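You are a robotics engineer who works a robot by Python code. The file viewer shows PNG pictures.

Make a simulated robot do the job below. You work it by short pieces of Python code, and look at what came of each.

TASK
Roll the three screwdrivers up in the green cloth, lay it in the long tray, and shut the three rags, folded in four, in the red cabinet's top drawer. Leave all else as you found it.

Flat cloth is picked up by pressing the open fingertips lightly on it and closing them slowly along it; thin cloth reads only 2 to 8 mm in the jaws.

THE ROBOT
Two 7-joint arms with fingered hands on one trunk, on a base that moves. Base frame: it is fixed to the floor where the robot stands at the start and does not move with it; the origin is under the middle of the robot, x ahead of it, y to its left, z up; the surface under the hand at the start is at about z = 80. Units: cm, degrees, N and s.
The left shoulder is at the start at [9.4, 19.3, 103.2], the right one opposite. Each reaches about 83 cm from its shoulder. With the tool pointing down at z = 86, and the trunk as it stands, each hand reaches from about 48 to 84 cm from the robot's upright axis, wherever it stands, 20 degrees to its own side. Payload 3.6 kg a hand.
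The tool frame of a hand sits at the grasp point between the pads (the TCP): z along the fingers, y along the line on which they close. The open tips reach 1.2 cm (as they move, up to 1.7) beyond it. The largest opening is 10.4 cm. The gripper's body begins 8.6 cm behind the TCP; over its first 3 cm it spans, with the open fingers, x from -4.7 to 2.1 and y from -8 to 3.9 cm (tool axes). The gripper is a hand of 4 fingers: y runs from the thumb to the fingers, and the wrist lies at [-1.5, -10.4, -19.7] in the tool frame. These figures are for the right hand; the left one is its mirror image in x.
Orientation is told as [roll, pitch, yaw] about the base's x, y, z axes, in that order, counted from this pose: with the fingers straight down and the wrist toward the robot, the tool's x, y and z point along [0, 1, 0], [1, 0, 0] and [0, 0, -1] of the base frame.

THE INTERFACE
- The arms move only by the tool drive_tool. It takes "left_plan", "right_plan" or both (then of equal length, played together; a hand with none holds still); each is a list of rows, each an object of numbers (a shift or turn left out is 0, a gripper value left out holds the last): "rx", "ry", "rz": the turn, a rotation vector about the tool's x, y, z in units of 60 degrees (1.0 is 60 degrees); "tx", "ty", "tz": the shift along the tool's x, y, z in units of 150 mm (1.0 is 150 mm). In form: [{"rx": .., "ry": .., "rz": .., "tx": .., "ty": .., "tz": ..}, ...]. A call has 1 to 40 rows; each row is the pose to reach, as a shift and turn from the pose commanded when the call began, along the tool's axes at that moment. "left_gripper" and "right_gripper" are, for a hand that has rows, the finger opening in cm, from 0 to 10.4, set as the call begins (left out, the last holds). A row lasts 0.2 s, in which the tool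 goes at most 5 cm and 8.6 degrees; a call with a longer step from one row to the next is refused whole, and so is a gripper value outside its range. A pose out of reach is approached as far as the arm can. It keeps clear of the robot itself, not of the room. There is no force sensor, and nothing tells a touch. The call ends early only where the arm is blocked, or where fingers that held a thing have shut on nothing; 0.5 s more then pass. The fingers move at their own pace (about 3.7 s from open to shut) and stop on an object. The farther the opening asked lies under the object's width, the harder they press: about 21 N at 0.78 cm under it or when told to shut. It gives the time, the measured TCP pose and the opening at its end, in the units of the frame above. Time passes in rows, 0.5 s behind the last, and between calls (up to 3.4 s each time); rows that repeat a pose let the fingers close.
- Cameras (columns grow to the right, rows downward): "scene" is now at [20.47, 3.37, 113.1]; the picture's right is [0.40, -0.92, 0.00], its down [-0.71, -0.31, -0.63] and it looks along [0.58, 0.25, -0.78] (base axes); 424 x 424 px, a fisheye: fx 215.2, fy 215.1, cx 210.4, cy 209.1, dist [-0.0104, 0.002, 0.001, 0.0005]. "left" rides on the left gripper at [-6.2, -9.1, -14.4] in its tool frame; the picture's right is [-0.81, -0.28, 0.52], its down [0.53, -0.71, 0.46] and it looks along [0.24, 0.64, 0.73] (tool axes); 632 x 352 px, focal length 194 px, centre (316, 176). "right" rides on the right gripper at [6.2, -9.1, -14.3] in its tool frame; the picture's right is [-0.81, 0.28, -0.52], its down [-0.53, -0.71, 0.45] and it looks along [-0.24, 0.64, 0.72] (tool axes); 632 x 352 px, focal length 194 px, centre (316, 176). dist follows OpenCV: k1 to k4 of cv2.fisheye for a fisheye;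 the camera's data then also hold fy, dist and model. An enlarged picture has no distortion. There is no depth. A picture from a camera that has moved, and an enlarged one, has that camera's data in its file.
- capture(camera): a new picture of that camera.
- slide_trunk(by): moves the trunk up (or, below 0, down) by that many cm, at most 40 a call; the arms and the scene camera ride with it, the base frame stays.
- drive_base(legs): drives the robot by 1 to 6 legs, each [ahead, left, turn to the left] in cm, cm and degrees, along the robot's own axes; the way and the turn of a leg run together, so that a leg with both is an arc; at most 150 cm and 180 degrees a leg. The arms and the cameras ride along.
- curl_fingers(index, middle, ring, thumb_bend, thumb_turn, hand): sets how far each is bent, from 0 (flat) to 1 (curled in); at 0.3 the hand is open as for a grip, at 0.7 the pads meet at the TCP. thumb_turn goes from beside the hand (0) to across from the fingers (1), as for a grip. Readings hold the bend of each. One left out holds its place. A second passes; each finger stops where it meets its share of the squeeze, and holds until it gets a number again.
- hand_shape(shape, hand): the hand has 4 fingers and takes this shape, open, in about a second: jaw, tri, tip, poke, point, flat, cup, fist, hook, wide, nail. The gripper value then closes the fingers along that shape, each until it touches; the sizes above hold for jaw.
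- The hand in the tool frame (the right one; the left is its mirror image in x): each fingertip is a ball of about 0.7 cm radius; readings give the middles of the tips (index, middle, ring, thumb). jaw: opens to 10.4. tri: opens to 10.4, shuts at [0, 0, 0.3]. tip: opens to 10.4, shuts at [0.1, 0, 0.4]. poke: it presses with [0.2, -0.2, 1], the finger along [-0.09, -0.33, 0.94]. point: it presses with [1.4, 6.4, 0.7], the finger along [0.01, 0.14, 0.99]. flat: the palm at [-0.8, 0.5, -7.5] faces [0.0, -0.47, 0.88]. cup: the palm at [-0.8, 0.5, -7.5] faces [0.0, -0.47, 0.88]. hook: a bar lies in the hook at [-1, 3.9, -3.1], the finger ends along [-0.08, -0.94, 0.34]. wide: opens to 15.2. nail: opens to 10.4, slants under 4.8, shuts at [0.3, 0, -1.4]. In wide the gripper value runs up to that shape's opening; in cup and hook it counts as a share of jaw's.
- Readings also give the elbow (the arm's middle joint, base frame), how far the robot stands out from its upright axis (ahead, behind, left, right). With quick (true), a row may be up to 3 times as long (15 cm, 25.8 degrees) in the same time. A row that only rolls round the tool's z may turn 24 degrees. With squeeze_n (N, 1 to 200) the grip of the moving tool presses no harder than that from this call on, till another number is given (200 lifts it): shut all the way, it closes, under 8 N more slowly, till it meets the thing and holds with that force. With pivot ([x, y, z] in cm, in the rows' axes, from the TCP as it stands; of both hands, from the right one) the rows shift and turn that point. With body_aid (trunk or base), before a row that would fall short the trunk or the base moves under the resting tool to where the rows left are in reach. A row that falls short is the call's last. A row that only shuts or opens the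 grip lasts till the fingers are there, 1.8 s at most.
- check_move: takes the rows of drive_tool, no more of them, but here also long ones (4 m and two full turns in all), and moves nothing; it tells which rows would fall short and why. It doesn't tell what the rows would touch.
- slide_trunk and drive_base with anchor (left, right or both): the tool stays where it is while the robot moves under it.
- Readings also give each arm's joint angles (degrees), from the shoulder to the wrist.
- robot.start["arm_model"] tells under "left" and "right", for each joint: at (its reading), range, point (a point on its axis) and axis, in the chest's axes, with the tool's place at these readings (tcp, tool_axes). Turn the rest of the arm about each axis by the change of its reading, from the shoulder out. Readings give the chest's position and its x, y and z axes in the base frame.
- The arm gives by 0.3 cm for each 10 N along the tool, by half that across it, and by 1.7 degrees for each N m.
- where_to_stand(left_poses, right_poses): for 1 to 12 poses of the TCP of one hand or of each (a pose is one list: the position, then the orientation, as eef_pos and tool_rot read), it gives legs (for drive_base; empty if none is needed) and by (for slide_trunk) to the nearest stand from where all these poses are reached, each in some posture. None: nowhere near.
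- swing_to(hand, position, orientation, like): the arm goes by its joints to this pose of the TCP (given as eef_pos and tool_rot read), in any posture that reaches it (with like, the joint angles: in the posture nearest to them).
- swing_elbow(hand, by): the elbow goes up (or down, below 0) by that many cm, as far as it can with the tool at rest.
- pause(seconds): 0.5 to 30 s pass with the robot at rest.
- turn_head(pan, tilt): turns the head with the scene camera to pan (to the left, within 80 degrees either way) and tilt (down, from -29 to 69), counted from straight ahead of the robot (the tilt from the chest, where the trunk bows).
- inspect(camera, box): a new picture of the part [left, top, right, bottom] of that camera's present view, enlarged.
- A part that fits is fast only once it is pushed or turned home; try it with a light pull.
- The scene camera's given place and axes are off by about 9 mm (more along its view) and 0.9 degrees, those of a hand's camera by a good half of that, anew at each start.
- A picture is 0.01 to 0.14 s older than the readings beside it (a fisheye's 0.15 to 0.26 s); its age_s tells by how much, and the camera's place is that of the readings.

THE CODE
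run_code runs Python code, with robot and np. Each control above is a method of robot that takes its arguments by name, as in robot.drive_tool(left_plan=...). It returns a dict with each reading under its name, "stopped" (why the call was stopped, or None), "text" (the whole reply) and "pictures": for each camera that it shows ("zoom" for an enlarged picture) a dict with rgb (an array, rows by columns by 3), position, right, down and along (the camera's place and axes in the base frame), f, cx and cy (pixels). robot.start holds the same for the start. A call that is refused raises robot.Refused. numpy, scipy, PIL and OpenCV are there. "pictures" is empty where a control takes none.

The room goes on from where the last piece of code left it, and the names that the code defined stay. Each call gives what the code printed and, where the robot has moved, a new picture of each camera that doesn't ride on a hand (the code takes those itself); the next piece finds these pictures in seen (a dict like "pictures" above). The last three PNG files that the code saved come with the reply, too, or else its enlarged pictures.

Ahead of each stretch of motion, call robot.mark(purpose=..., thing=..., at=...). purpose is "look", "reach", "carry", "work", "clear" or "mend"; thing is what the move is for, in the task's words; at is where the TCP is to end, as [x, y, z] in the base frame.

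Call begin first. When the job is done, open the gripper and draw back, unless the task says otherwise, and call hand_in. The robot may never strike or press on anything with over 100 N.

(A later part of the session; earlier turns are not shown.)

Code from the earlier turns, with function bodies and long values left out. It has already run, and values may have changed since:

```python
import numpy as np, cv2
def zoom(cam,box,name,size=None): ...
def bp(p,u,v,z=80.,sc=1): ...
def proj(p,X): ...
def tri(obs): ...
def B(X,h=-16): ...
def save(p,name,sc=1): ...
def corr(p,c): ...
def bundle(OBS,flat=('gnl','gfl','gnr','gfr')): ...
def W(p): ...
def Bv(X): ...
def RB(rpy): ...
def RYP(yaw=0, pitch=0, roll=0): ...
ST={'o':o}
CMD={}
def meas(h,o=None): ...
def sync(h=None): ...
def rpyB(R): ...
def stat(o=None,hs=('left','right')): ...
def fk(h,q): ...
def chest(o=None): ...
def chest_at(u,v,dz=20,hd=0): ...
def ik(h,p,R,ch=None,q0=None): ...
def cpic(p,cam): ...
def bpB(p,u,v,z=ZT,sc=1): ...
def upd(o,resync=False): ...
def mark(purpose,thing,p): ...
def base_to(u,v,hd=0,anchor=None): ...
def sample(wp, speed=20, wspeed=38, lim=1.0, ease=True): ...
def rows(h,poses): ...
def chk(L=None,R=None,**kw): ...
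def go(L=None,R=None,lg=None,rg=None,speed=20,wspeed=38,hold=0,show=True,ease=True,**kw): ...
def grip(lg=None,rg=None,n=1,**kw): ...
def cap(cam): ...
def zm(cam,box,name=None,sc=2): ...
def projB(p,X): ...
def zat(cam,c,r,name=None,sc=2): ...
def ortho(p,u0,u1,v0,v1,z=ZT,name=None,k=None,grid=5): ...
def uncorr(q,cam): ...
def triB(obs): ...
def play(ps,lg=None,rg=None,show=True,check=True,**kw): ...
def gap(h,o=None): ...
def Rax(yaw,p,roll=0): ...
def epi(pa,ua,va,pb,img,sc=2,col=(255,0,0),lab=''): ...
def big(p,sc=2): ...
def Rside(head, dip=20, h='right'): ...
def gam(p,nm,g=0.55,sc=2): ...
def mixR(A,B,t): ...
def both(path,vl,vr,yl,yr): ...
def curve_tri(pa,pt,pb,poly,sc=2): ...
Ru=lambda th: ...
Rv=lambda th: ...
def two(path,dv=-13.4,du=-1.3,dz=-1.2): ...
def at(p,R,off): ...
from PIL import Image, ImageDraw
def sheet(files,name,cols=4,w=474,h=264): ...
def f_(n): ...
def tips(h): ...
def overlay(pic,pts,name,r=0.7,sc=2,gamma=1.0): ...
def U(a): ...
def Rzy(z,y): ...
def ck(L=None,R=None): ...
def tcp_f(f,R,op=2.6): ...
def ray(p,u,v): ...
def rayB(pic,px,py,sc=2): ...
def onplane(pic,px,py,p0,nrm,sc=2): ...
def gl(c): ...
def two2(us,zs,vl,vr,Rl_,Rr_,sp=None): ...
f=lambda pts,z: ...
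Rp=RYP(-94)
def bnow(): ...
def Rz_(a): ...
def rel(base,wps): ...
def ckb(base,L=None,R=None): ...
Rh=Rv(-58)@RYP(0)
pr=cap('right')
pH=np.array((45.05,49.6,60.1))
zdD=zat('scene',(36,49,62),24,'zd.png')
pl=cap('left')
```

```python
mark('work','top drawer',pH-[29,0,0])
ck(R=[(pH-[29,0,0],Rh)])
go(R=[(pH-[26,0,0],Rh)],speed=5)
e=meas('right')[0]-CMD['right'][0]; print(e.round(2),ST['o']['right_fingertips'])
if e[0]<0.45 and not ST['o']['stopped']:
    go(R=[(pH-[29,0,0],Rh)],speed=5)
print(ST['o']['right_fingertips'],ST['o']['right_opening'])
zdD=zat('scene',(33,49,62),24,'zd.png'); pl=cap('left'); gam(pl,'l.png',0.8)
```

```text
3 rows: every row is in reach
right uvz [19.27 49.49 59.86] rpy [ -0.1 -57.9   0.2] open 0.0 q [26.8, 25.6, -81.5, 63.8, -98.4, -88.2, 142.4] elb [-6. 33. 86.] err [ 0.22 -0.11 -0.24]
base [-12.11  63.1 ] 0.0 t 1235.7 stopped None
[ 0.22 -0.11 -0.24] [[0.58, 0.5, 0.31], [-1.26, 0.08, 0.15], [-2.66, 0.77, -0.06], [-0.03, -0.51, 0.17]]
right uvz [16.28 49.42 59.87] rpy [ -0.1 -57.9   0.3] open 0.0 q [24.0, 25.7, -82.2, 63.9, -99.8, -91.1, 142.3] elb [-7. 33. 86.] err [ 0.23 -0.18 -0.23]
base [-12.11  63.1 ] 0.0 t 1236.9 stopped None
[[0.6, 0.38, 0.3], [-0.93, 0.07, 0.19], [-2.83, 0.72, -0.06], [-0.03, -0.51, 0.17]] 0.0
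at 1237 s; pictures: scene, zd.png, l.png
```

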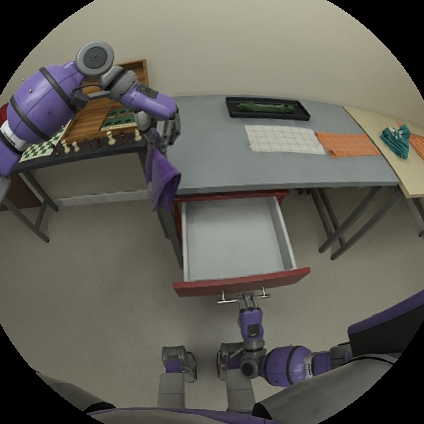

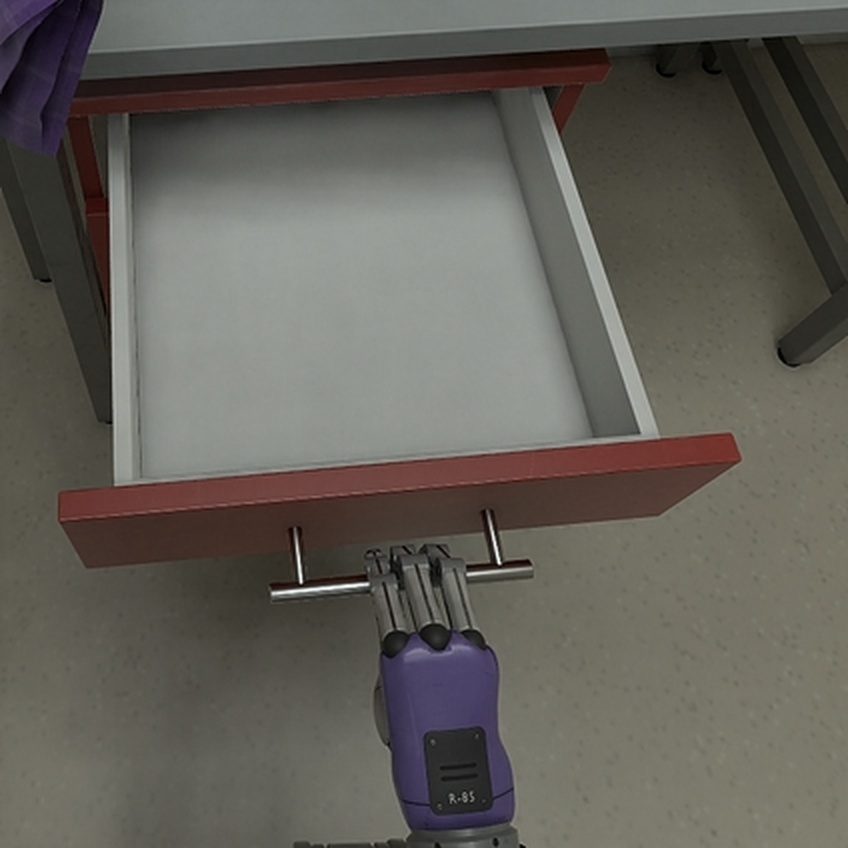

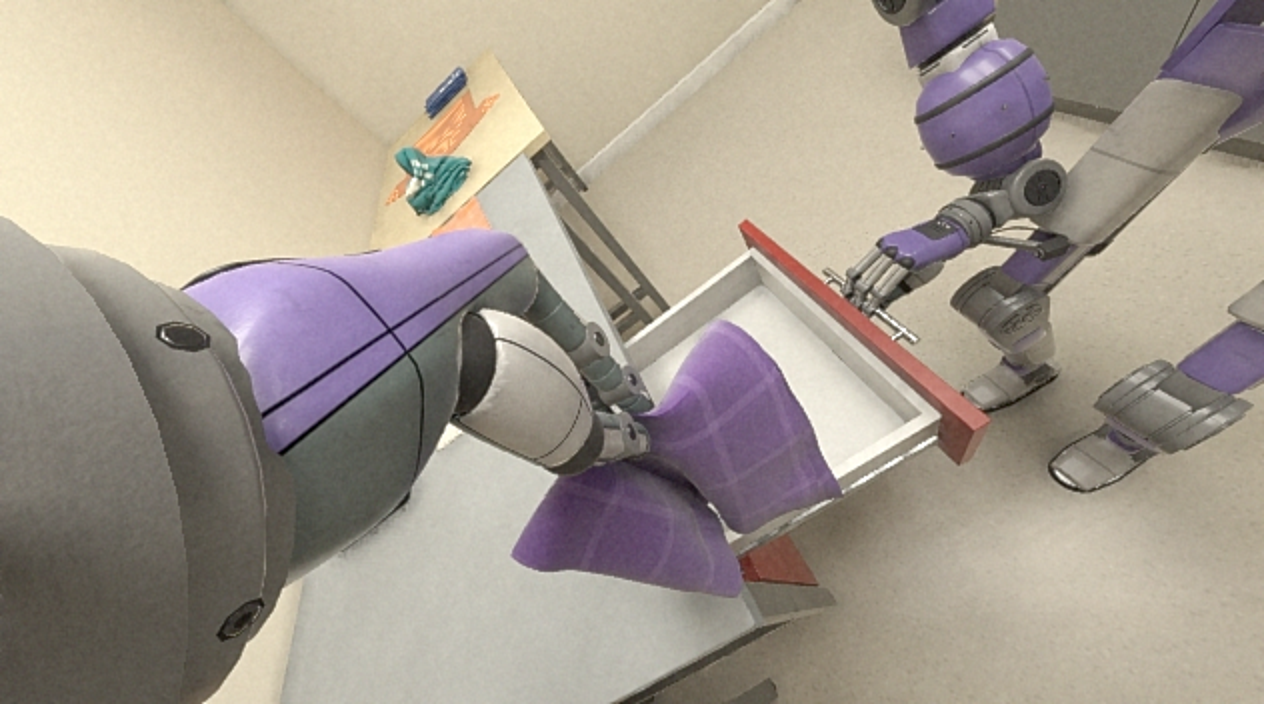

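```python
A,e=triB([(zdD,640,433,2),(pl,753,253,2)]); print('NR top',A.round(1),e)
B,e=triB([(zdD,135,478,2),(pl,925,411,2)]); print('NL top',B.round(1),e)
print('floor',onplane(pl,762,285,A,(0,1,0)).round(1),onplane(pl,762,285,A,(1,0,0)).round(1),onplane(zdD,592,437,A,(0,1,0)).round(1),onplane(zdD,492,92,A,(0,1,0)).round(1))
print('wall far',bpB(zdD,527,88,A[2],2).round(1),bpB(zdD,128,114,A[2],2).round(1))
print('front top',triB([(zdD,731,433,2),(pl,740,227,2)]),triB([(zdD,60,492,2),(pl,975,429,2)]))
print('front outer',triB([(zdD,740,460,2),(pl,749,220,2)]))
print('bar',triB([(zdD,534,569,2),(pl,826,272,2)]),triB([(zdD,271,594,2),(pl,915,340,2)]))
```

```text
NR top [22.4 32.8 65.6] [0.06, 0.06]
NL top [21.9 65.2 65.4] [0.02, 0.02]
floor [23.2 32.8 57.8] [22.4 29.7 53.9] [24.6 32.8 57.6] [56.2 32.8 57.4]
wall far [50.3 33.2 65.6] [49.9 65.2 65.6]
front top (array([21.34, 28.09, 67.39]), [0.03, 0.03]) (array([20.74, 69.36, 68.06]), [0.07, 0.07])
front outer (array([19.65, 28.22, 67.54]), [0.02, 0.02])
bar (array([15.7 , 40.13, 60.39]), [0.01, 0.01]) (array([15.48, 56.96, 61.47]), [0.25, 0.25])
at 1237 s; pictures: none, as the robot has not moved
```

```python
Rrest=Rv(-40)@RYP(15)
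Rw=[(np.array((13.2,49.4,62.0)),Rh),((12.5,45,70),Rh),((22,33,84),Rrest)]
ck(R=Rw)
Rd0=RYP(-90); Rd1=Ru(-22)@RYP(-90)
Ld=[((35,58,92),Rd0),((34,38,84),Rd1),((34,36.5,72),Rd1),((34,48.5,60),Rd1)]
for b in ((-12,63),(-7,55),(-6,48),(-6,42)): ckb(b,L=Ld)
```

```text
10 rows: right hand would fall short: row 1 (row 1: the arm would meet the robot's body; short by 1.8 cm and 0.0 degrees; another posture of the arm reaches the last pose; with body_aid the robot looks for a place from which the rows are in reach)
(-12, 63) 17 rows: every row is in reach
(-7, 55) 18 rows: every row is in reach
(-6, 48) 20 rows: every row is in reach
(-6, 42) 21 rows: every row is in reach
at 1237 s; pictures: scene
```

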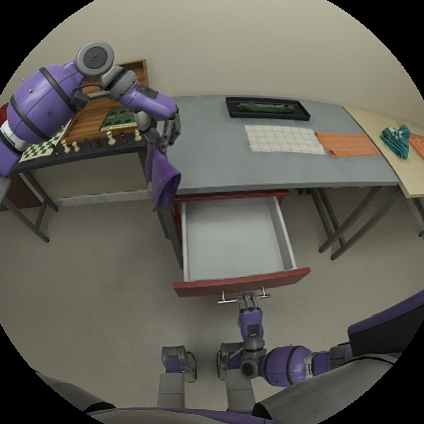

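```python
Rh2=Rv(-40)@RYP(0)
p0=np.array((15.7,49.5,60.4))
Rw=[(p0-1.0*Rh2[:,2],mixR(Rh,Rh2,.7)),(p0-4*Rh2[:,2],Rh2),((14,45,72),Rh2),((24,30,86),Rrest)]
ck(R=Rw)
```

```text
12 rows: every row is in reach
at 1237 s; pictures: scene
```

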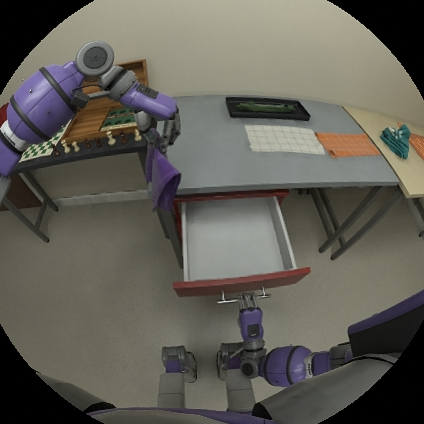

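```python
Rrest=RYP(35,-25)
Rw=[(p0-1.0*Rh2[:,2],mixR(Rh,Rh2,.7),6),(p0-4*Rh2[:,2],Rh2,8),((13.5,44,73),Rh2),((19,23,84),Rrest)]
ck(R=Rw)
mark('clear','top drawer',Rw[-1][0])
grip(rg=3.4,n=1)
go(R=Rw,speed=20)
zdD=zat('scene',(33,49,62),24,'zd.png'); pr=cap('right'); gam(pr,'r.png',0.8)
```

```text
14 rows: right hand would fall short: row 14 (row 14: joint 7 at its end (1 is at the shoulder); short by 2.2 cm and 3.0 degrees; another posture of the arm reaches the last pose; with body_aid the robot looks for a place from which the rows are in reach)
right uvz [16.07 49.62 60.07] rpy [  0.  -58.    0.2] open 3.45 q [23.8, 25.8, -82.2, 64.5, -99.9, -91.2, 141.8] elb [-7. 33. 86.] err [ 0.02  0.02 -0.03]
base [-12.11  63.1 ] 0.0 t 1238.4 stopped None
right hand would fall short: row 14 (row 14: joint 7 at its end (1 is at the shoulder); short by 2.2 cm and 3.0 degrees; another posture of the arm reaches the last pose; with body_aid the robot looks for a place from which the rows are in reach)
right fingertips at the last pose, as now bent (base frame): [[26.6, 18.2, 84.7], [27.2, 16.6, 84.7], [27.6, 15.0, 85.0], [22.6, 16.2, 82.7]]
Traceback (most recent call last):
  File "code396", line 6, in <module>
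    go(R=Rw,speed=20)
    ~~^^^^^^^^^^^^^^^
  File "code11", line 69, in go
    return play(ps,lg,rg,show,**kw)
  File "code28", line 7, in play
    if 'fall short' in t or 'every row is in reach' not in t: print(t); raise RuntimeError('check failed, nothing moved')
                                                                        ^^^^^^^^^^^^^^^^^^^^^^^^^^^^^^^^^^^^^^^^^^^^^^^^^
RuntimeError: check failed, nothing moved
at 1238 s; pictures: scene
```

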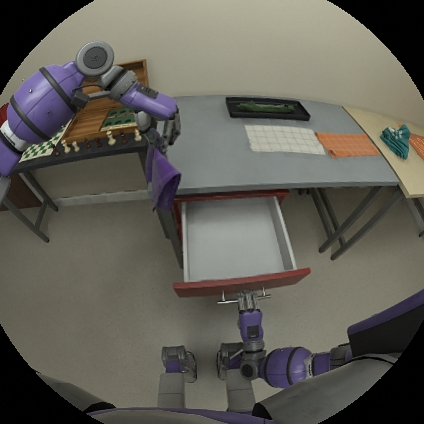

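```python
Rrest=RYP(12,-42)
Rw=[(p0-1.0*Rh2[:,2],mixR(Rh,Rh2,.7),6),(p0-4*Rh2[:,2],Rh2,8),((13.5,44,73),Rh2),((22,24,85),Rrest)]
mark('clear','top drawer',Rw[-1][0])
go(R=Rw,speed=20)
zdD=zat('scene',(33,49,62),24,'zd.png'); pr=cap('right'); gam(pr,'r.png',0.8)
```

```text
right uvz [21.98 23.99 85.03] rpy [  0.1 -42.1  11.9] open 3.45 q [23.1, 105.0, -72.2, 120.9, -91.2, -66.9, 164.5] elb [ -3.  13. 121.] err [-0.02 -0.01  0.03]
base [-12.11  63.1 ] 0.0 t 1241.6 stopped None
at 1242 s; pictures: scene, zd.png, r.png
```

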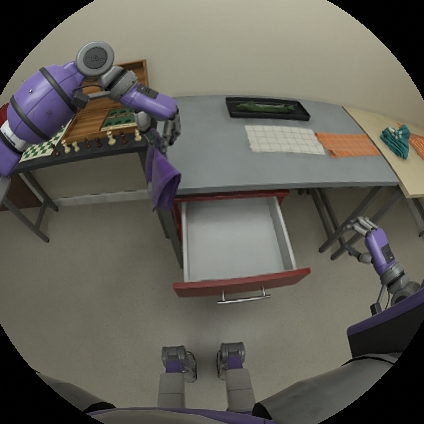

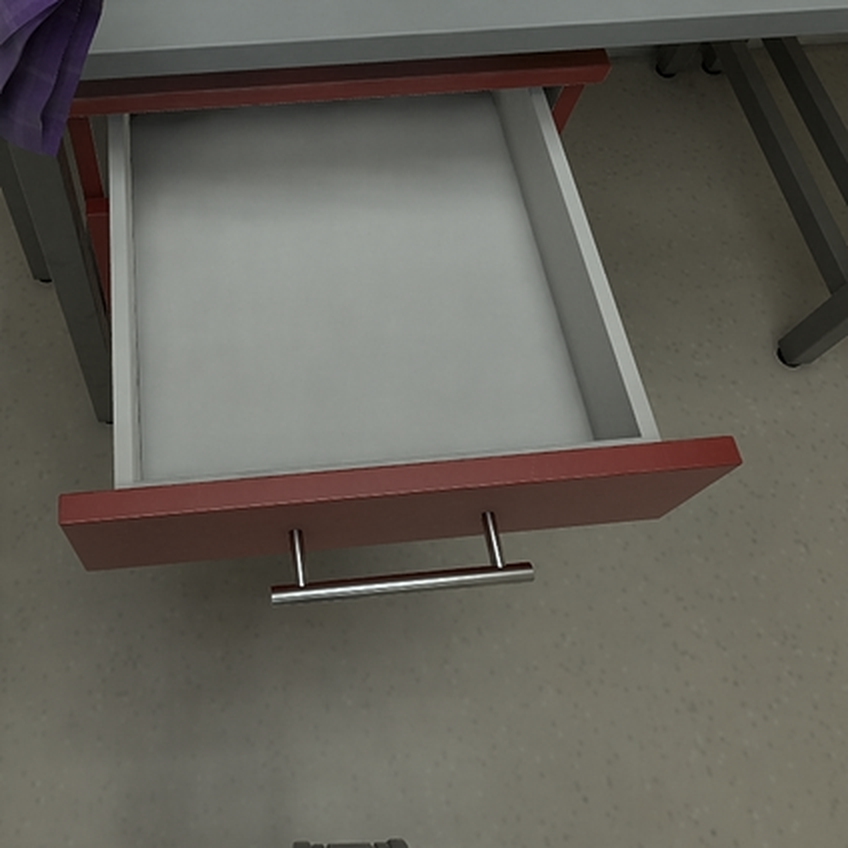

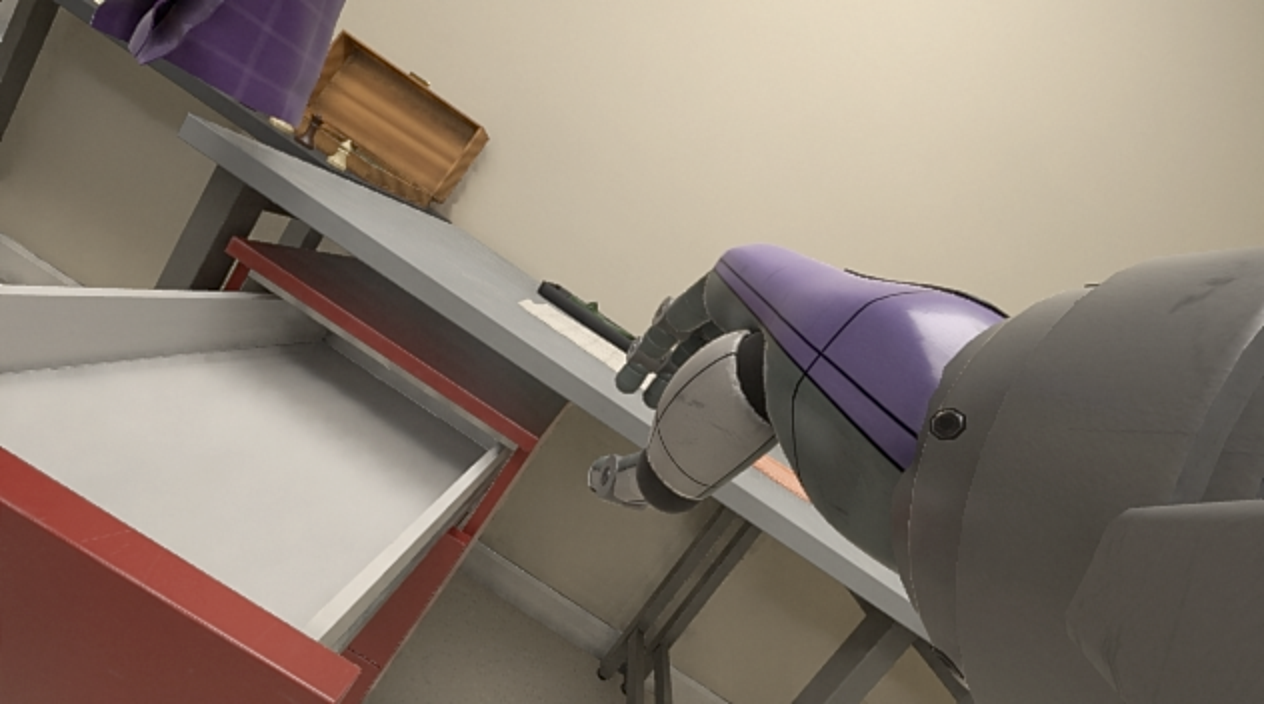

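```python
Rd1=Ru(-25)@RYP(-90)
Ld=[((34.5,60,97),mixR(Rp,Rd1,.25)),((34,42,86),mixR(Rp,Rd1,.85)),((34,39,75),Rd1)]
mark('carry','purple rag',(34,48.5,60))
go(L=Ld,speed=16)
print(ST['o']['left_fingertips'])
z1=zat('scene',(34,42,65),14,'z1.png'); pr=cap('right'); gam(pr,'r.png',0.8); pl=cap('left'); gam(pl,'l.png',0.8)
```

```text
left uvz [34.03 39.02 74.94] rpy [  0.2 -25.1 -90. ] open 0.0 q [75.6, 0.2, -72.1, 61.0, 97.4, -36.7, -64.0] elb [18. 79. 95.] err [ 0.03  0.02 -0.06]
base [-12.11  63.1 ] 0.0 t 1245.2 stopped None
[[-0.77, 0.28, 0.4], [1.01, 0.37, 0.54], [2.75, 0.04, 0.09], [0.1, -0.86, 0.35]]
at 1246 s; pictures: scene, z1.png, r.png, l.png
```

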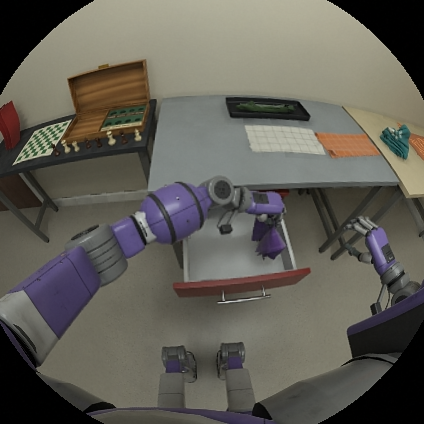

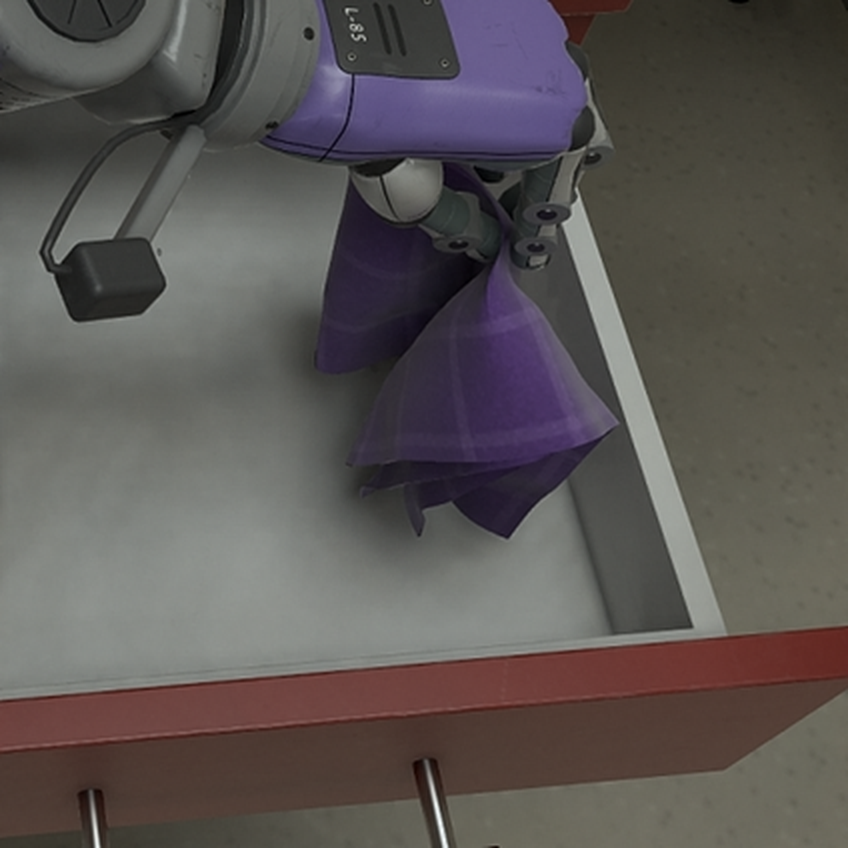

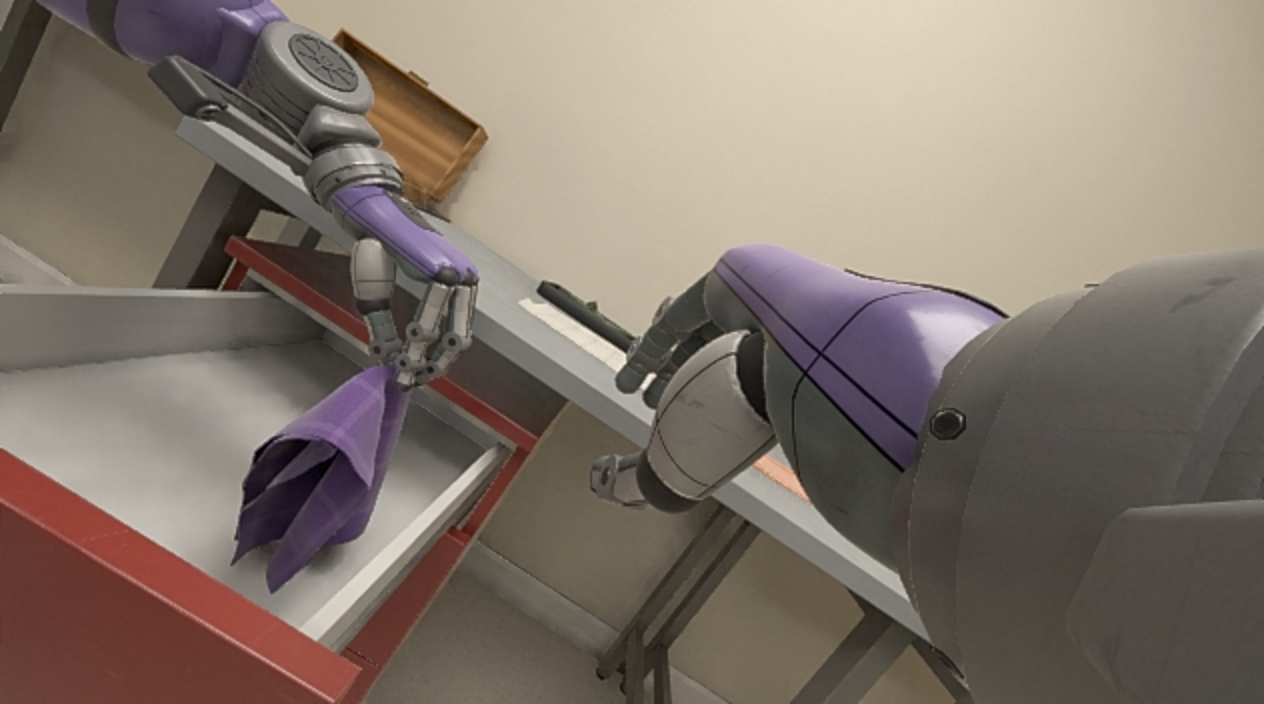

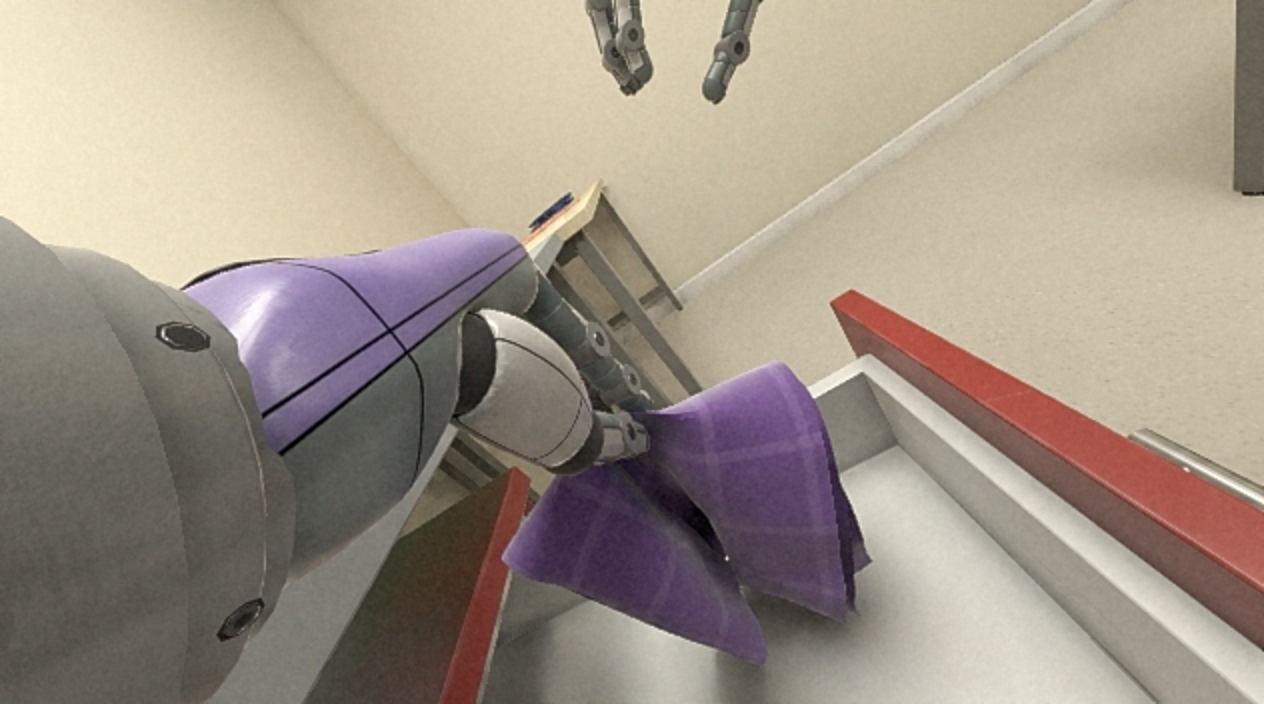

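```python
for tl in (15,25,35):
    Rd2=Ru(tl)@RYP(-90)
    Ld=[((34,58.5,76),Rd2),((34,54,72.5),Rd2),((34,50,69),Rd2),((34,45,64.5),Rd2),((34,41,61),Rd2)]
    print(tl); ckb((-12,63),L=Ld); ckb((-6,45),L=Ld)
```

```text
15
(-12, 63) 18 rows: left hand would fall short: row 17, 18 (row 17: joint 2 at its end (1 is at the shoulder); short by 2.5 cm and 0.0 degrees; the last pose is in reach with the trunk moved by -15.0 cm; with body_aid the robot looks for a place from which the rows are in reach)
(-6, 45) 30 rows: every row is in reach
25
(-12, 63) 17 rows: left hand would fall short: row 15, 16, 17 (row 15: joint 2 at its end (1 is at the shoulder); short by 2.1 cm and 0.0 degrees; the last pose is in reach with the trunk moved by -20.0 cm; with body_aid the robot looks for a place from which the rows are in reach)
(-6, 45) 30 rows: every row is in reach
35
(-12, 63) 17 rows: left hand would fall short: row 14, 15, 16, 17 (row 14: joint 2 at its end (1 is at the shoulder); short by 1.8 cm and 0.0 degrees; no clear posture reaches the last pose from here; it does with the base 0.0 cm ahead and -10.0 to the left and the trunk moved by -15.0; with body_aid the robot looks for a place from which the rows are in reach)
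(-6, 45) 30 rows: every row is in reach
at 1246 s; pictures: scene
```

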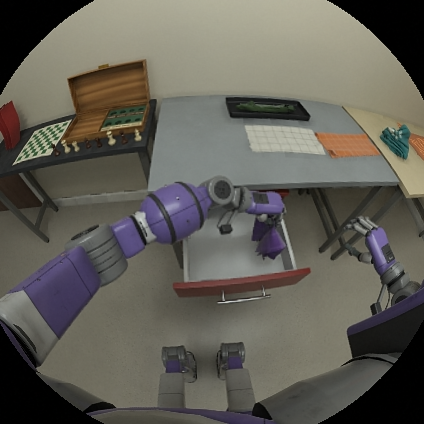

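```python
Rd2=Ru(28)@RYP(-90)
mark('carry','purple rag',(34,40,60))
go(L=[((34,57.5,76),Rd2)],speed=14)
base_to(-7,46,anchor='both'); stat()
z1=zat('scene',(34,55,66),14,'z1.png'); pr=cap('right'); gam(pr,'r.png',0.8); pl=cap('left'); gam(pl,'l.png',0.8)
```

```text
left uvz [34.05 57.54 75.99] rpy [  0.   28.  -89.7] open 0.0 q [99.9, 7.9, -95.1, 78.3, 75.3, -70.3, -17.6] elb [ 25.  84. 105.] err [ 0.05  0.04 -0.01]
base [-12.11  63.1 ] 0.0 t 1247.9 stopped None
left uvz [33.96 57.46 75.99] rpy [ -0.   27.9 -89.7] open 0.0 q [100.0, 40.2, -98.3, 108.6, 71.8, -67.0, -18.7] elb [ 24.  83. 107.] err [0. 0. 0.]
right uvz [22.   23.92 84.96] rpy [ -0.1 -42.2  12. ] open 3.45 q [18.9, 86.3, -75.8, 143.8, -84.2, -71.5, 120.7] elb [  0.  -5. 110.] err [0. 0. 0.]
base [-6.84 45.61] 0.5 t 1252.3 stopped None
at 1254 s; pictures: scene, z1.png, r.png, l.png
```

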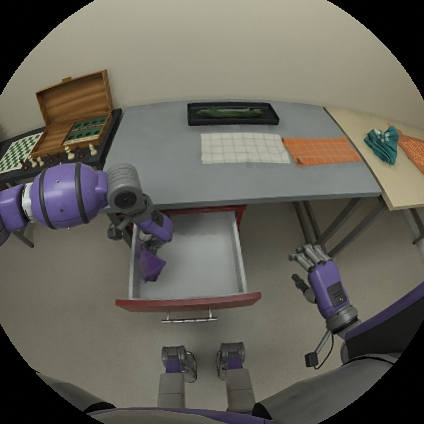

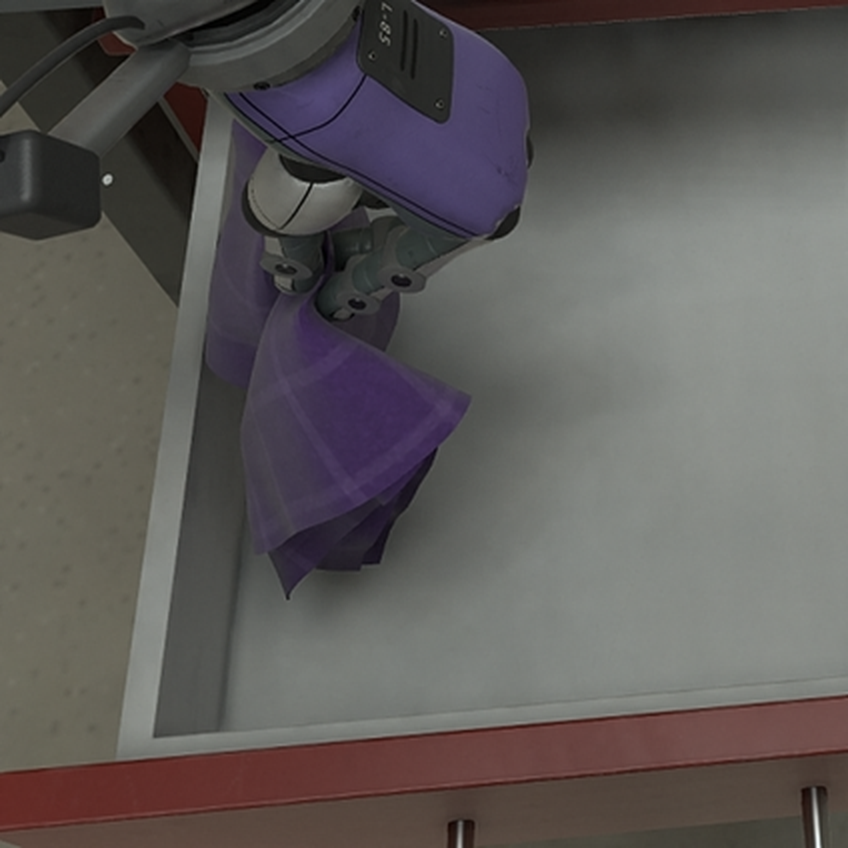

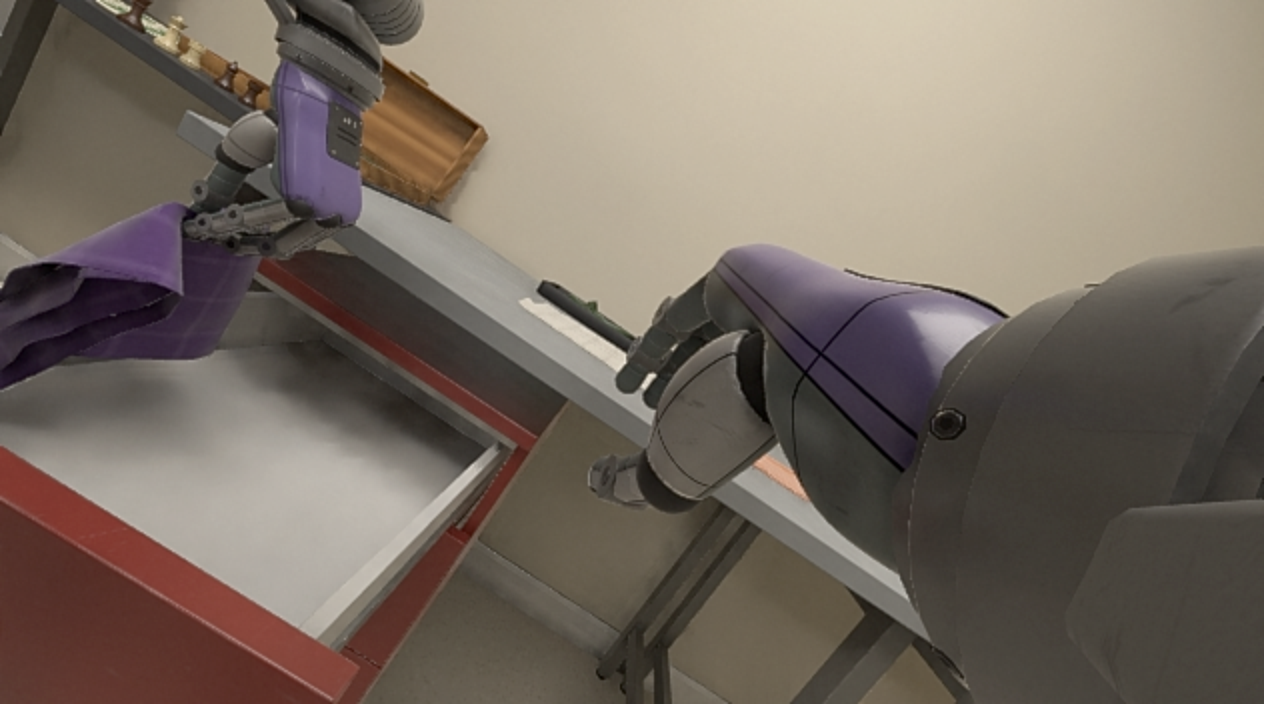

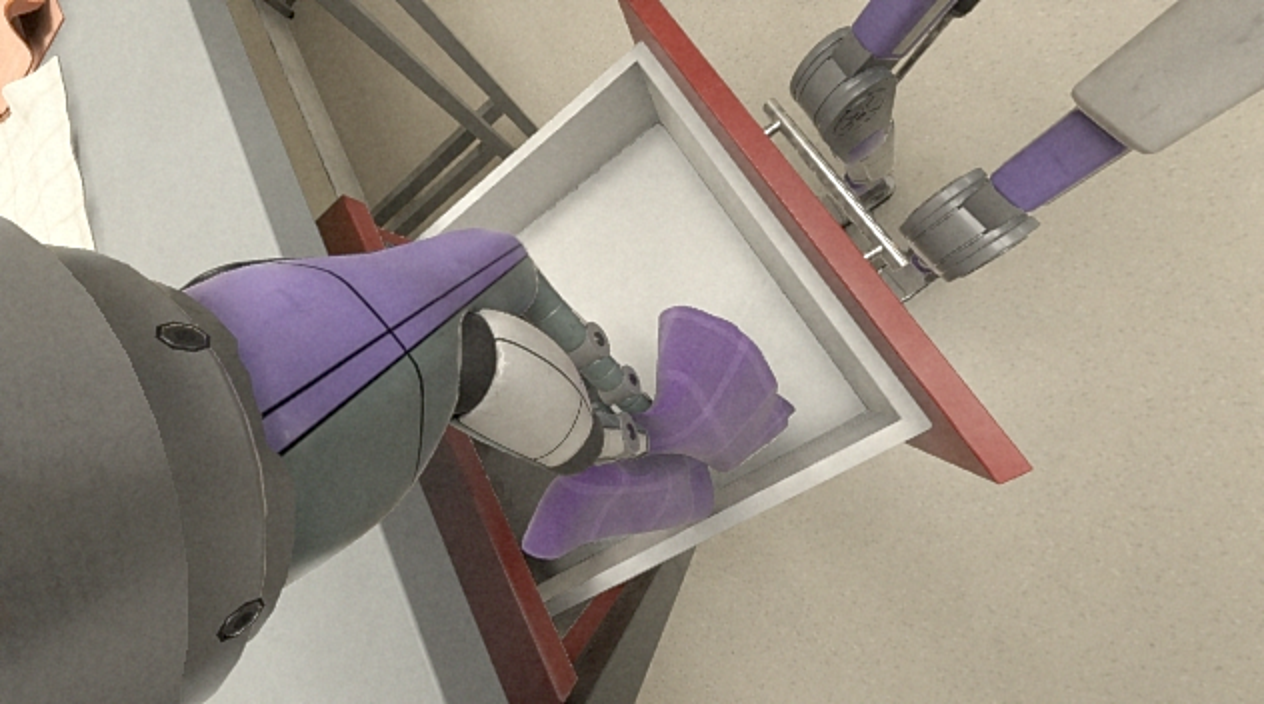

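```python
mark('carry','purple rag',(34,44,62))
go(L=[((34,55.5,73),Rd2),((34,52,70),Rd2),((34,48.5,66.5),Rd2),((34,45.5,63),Rd2)],speed=7)
z1=zat('scene',(34,50,60),14,'z1.png'); pr=cap('right'); gam(pr,'r.png',0.8); pl=cap('left'); gam(pl,'l.png',0.8)
```

```text
left uvz [33.95 45.47 63.  ] rpy [  0.2  28.1 -90. ] open 0.0 q [86.2, 13.8, -101.7, 78.4, 62.8, -58.1, -17.2] elb [26. 70. 98.] err [-0.05 -0.03  0.  ]
base [-6.83 45.6 ] 0.5 t 1257.1 stopped None
at 1257 s; pictures: scene, z1.png, r.png, l.png
```

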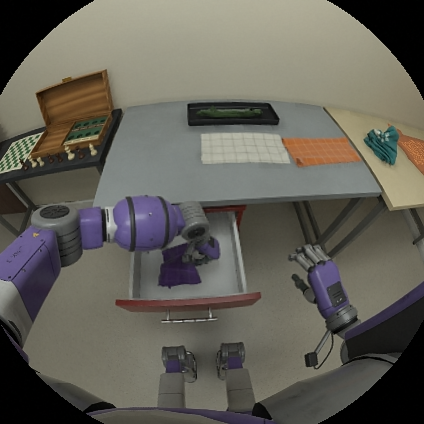

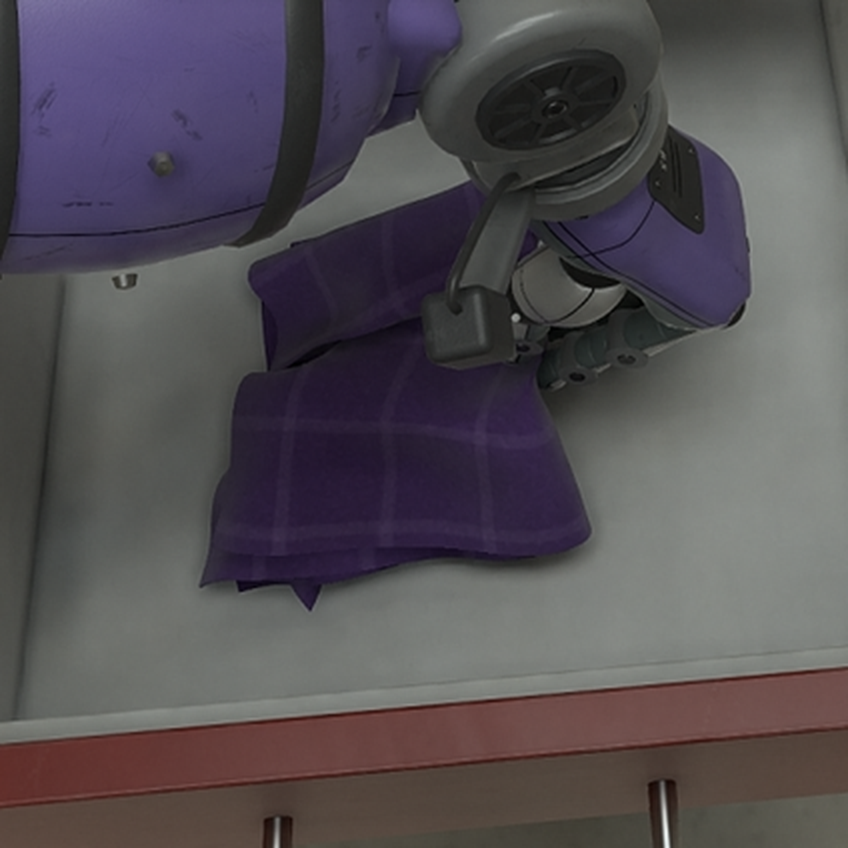

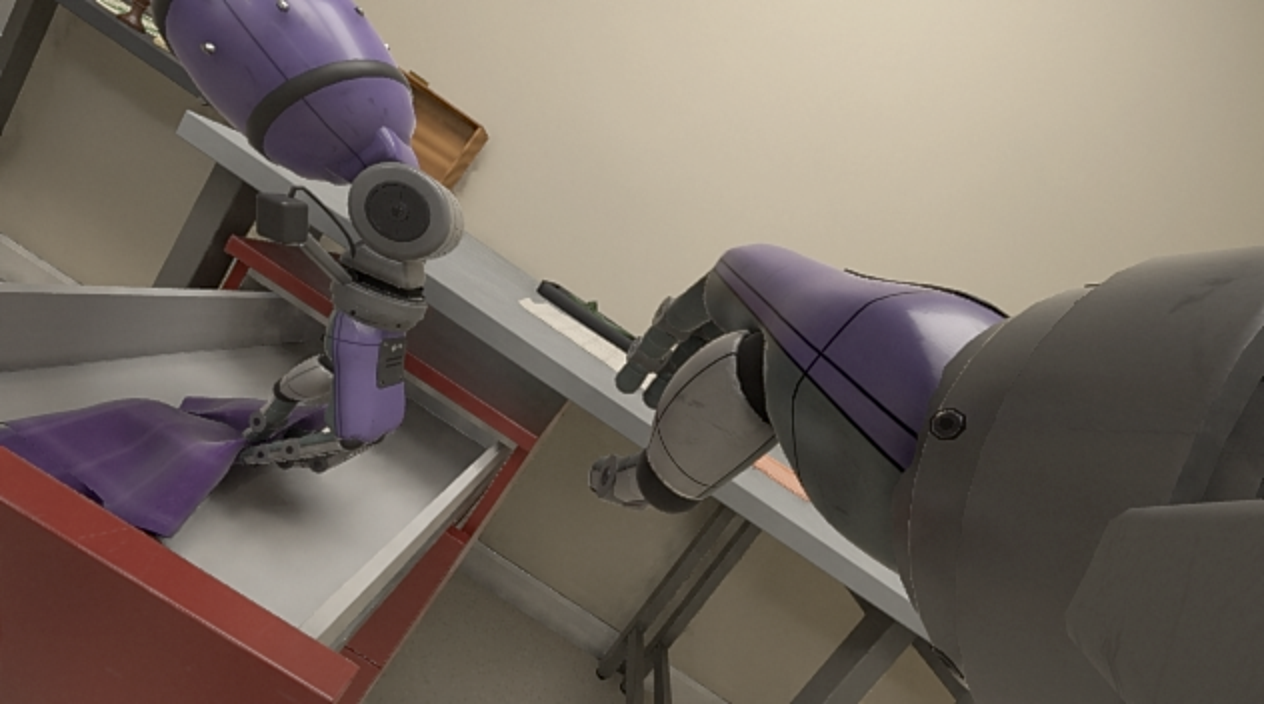

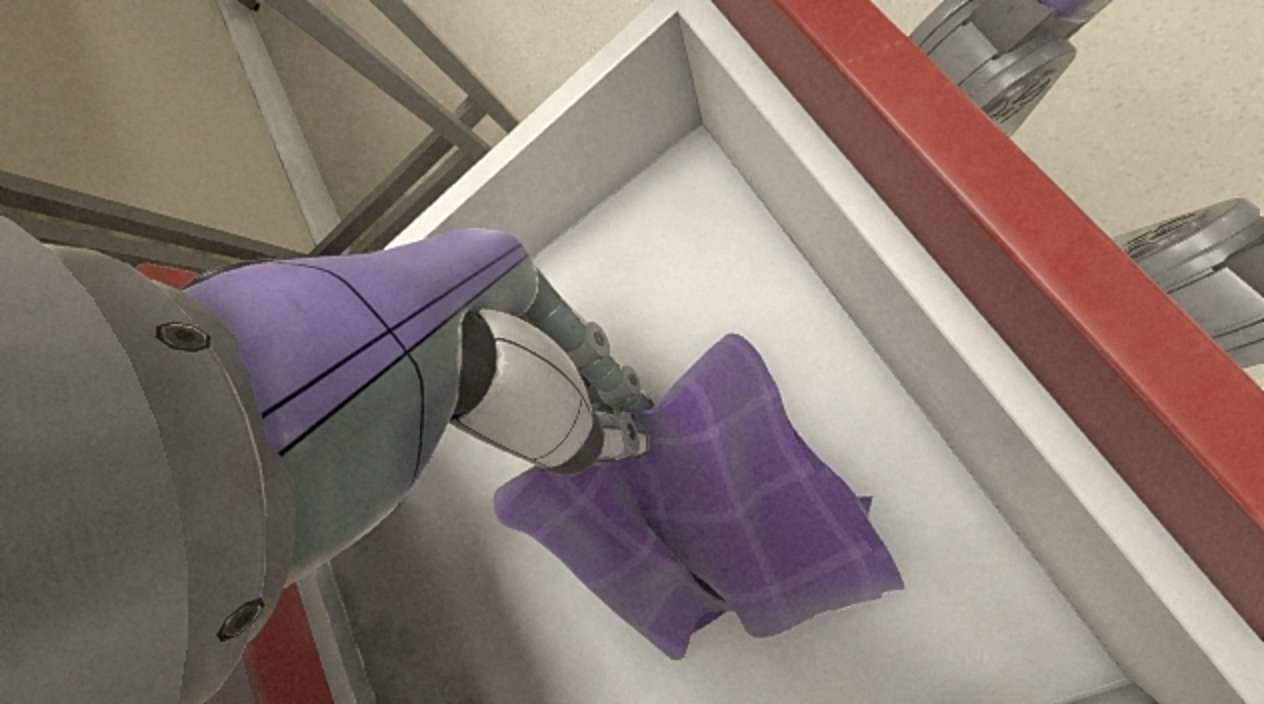

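```python
Rd3=Ru(20)@RYP(-90)
go(L=[((34,42.5,60.8),Rd2),((34,41,59.8),Rd3)],speed=6)
z1=zat('scene',(34,48,60),12,'z1.png'); pl=cap('left'); z2=zm('left',[220,130,480,350],'z2.png',2); gam(z2,'z2.png',0.7)
```

```text
left uvz [34.04 41.   59.76] rpy [  0.2  20.2 -89.9] open 0.0 q [80.8, 9.1, -98.9, 68.4, 64.5, -49.0, -24.2] elb [24. 67. 96.] err [ 0.04  0.   -0.04]
base [-6.83 45.6 ] 0.5 t 1258.6 stopped None
at 1259 s; pictures: scene, z1.png, z2.png
```

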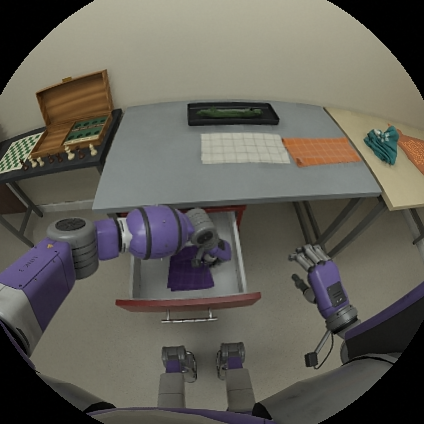

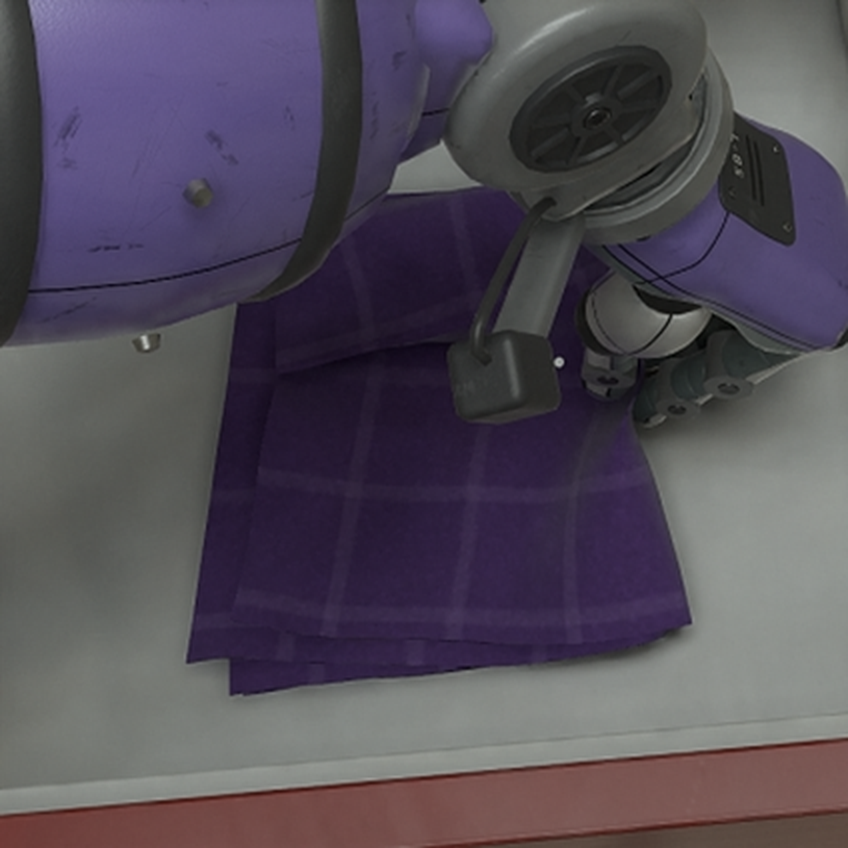

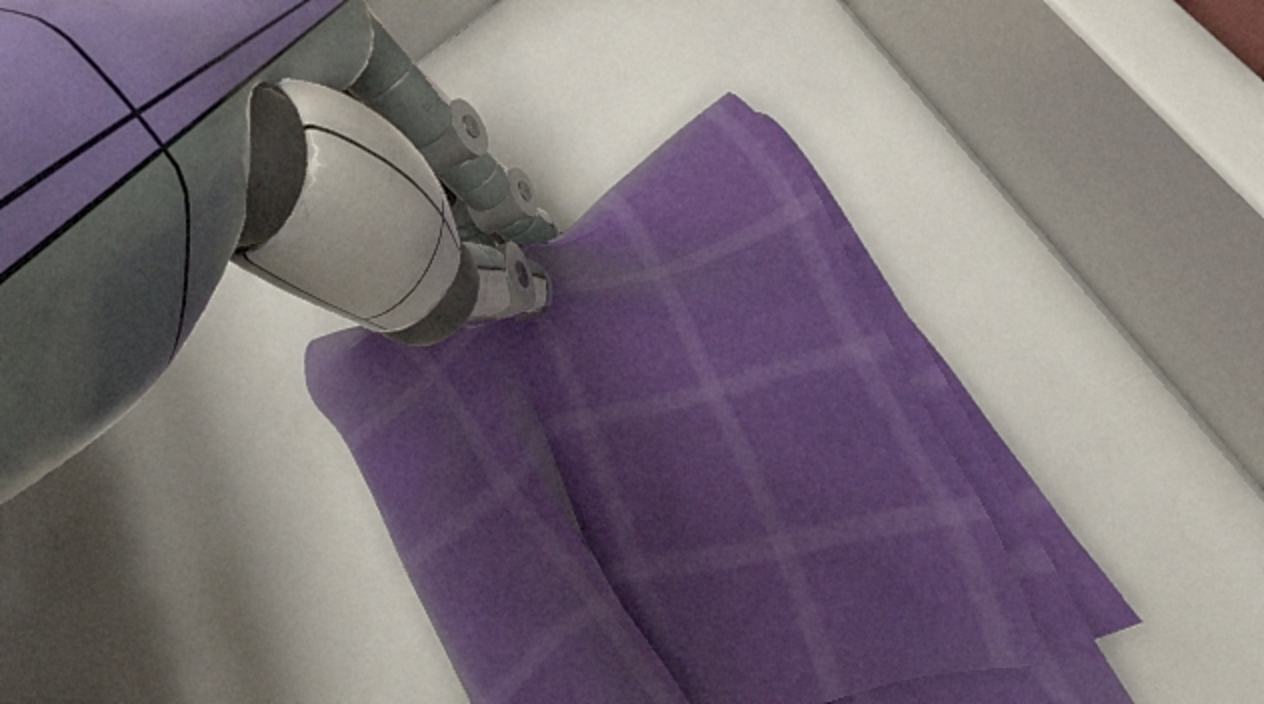

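```python
Rd4=Ru(4)@RYP(-90)
mark('carry','purple rag',(34,38.7,59.8))
go(L=[((34,38.7,59.8),Rd4)],speed=6,wspeed=20)
mark('clear','purple rag',(33,42,80))
grip(lg=2.4,n=1)
go(L=[((34,38.3,64),Rd4,8),((33,42,80),RYP(-90))],speed=16)
z1=zat('scene',(34,46,58),13,'z1.png'); im=ortho(z1,20,50,30,66,z=58.3); Image.fromarray((255*(im/255.)**0.6).astype(np.uint8)).save('o.png'); pl=cap('left'); gam(pl,'l.png',0.8)
```

```text
left uvz [33.95 38.67 59.81] rpy [  0.2   4.  -90.1] open 0.0 q [76.5, 14.2, -94.1, 69.8, 75.4, -35.8, -39.3] elb [23. 70. 94.] err [-0.05 -0.03  0.01]
base [-6.83 45.6 ] 0.5 t 1260.8 stopped None
left uvz [33.95 38.68 59.8 ] rpy [  0.3   4.  -90.1] open 2.61 q [76.5, 14.2, -94.1, 69.8, 75.4, -35.8, -39.4] elb [23. 70. 94.] err [-0.05 -0.02  0.  ]
base [-6.83 45.6 ] 0.5 t 1262.0 stopped None
left uvz [32.93 41.92 80.02] rpy [  0.    0.3 -89.9] open 2.55 q [92.9, 33.0, -87.8, 109.1, 75.6, -50.3, -17.7] elb [ 25.  80. 103.] err [-0.07 -0.08  0.02]
base [-6.83 45.6 ] 0.5 t 1264.3 stopped None
at 1264 s; pictures: scene, z1.png, o.png, l.png
```

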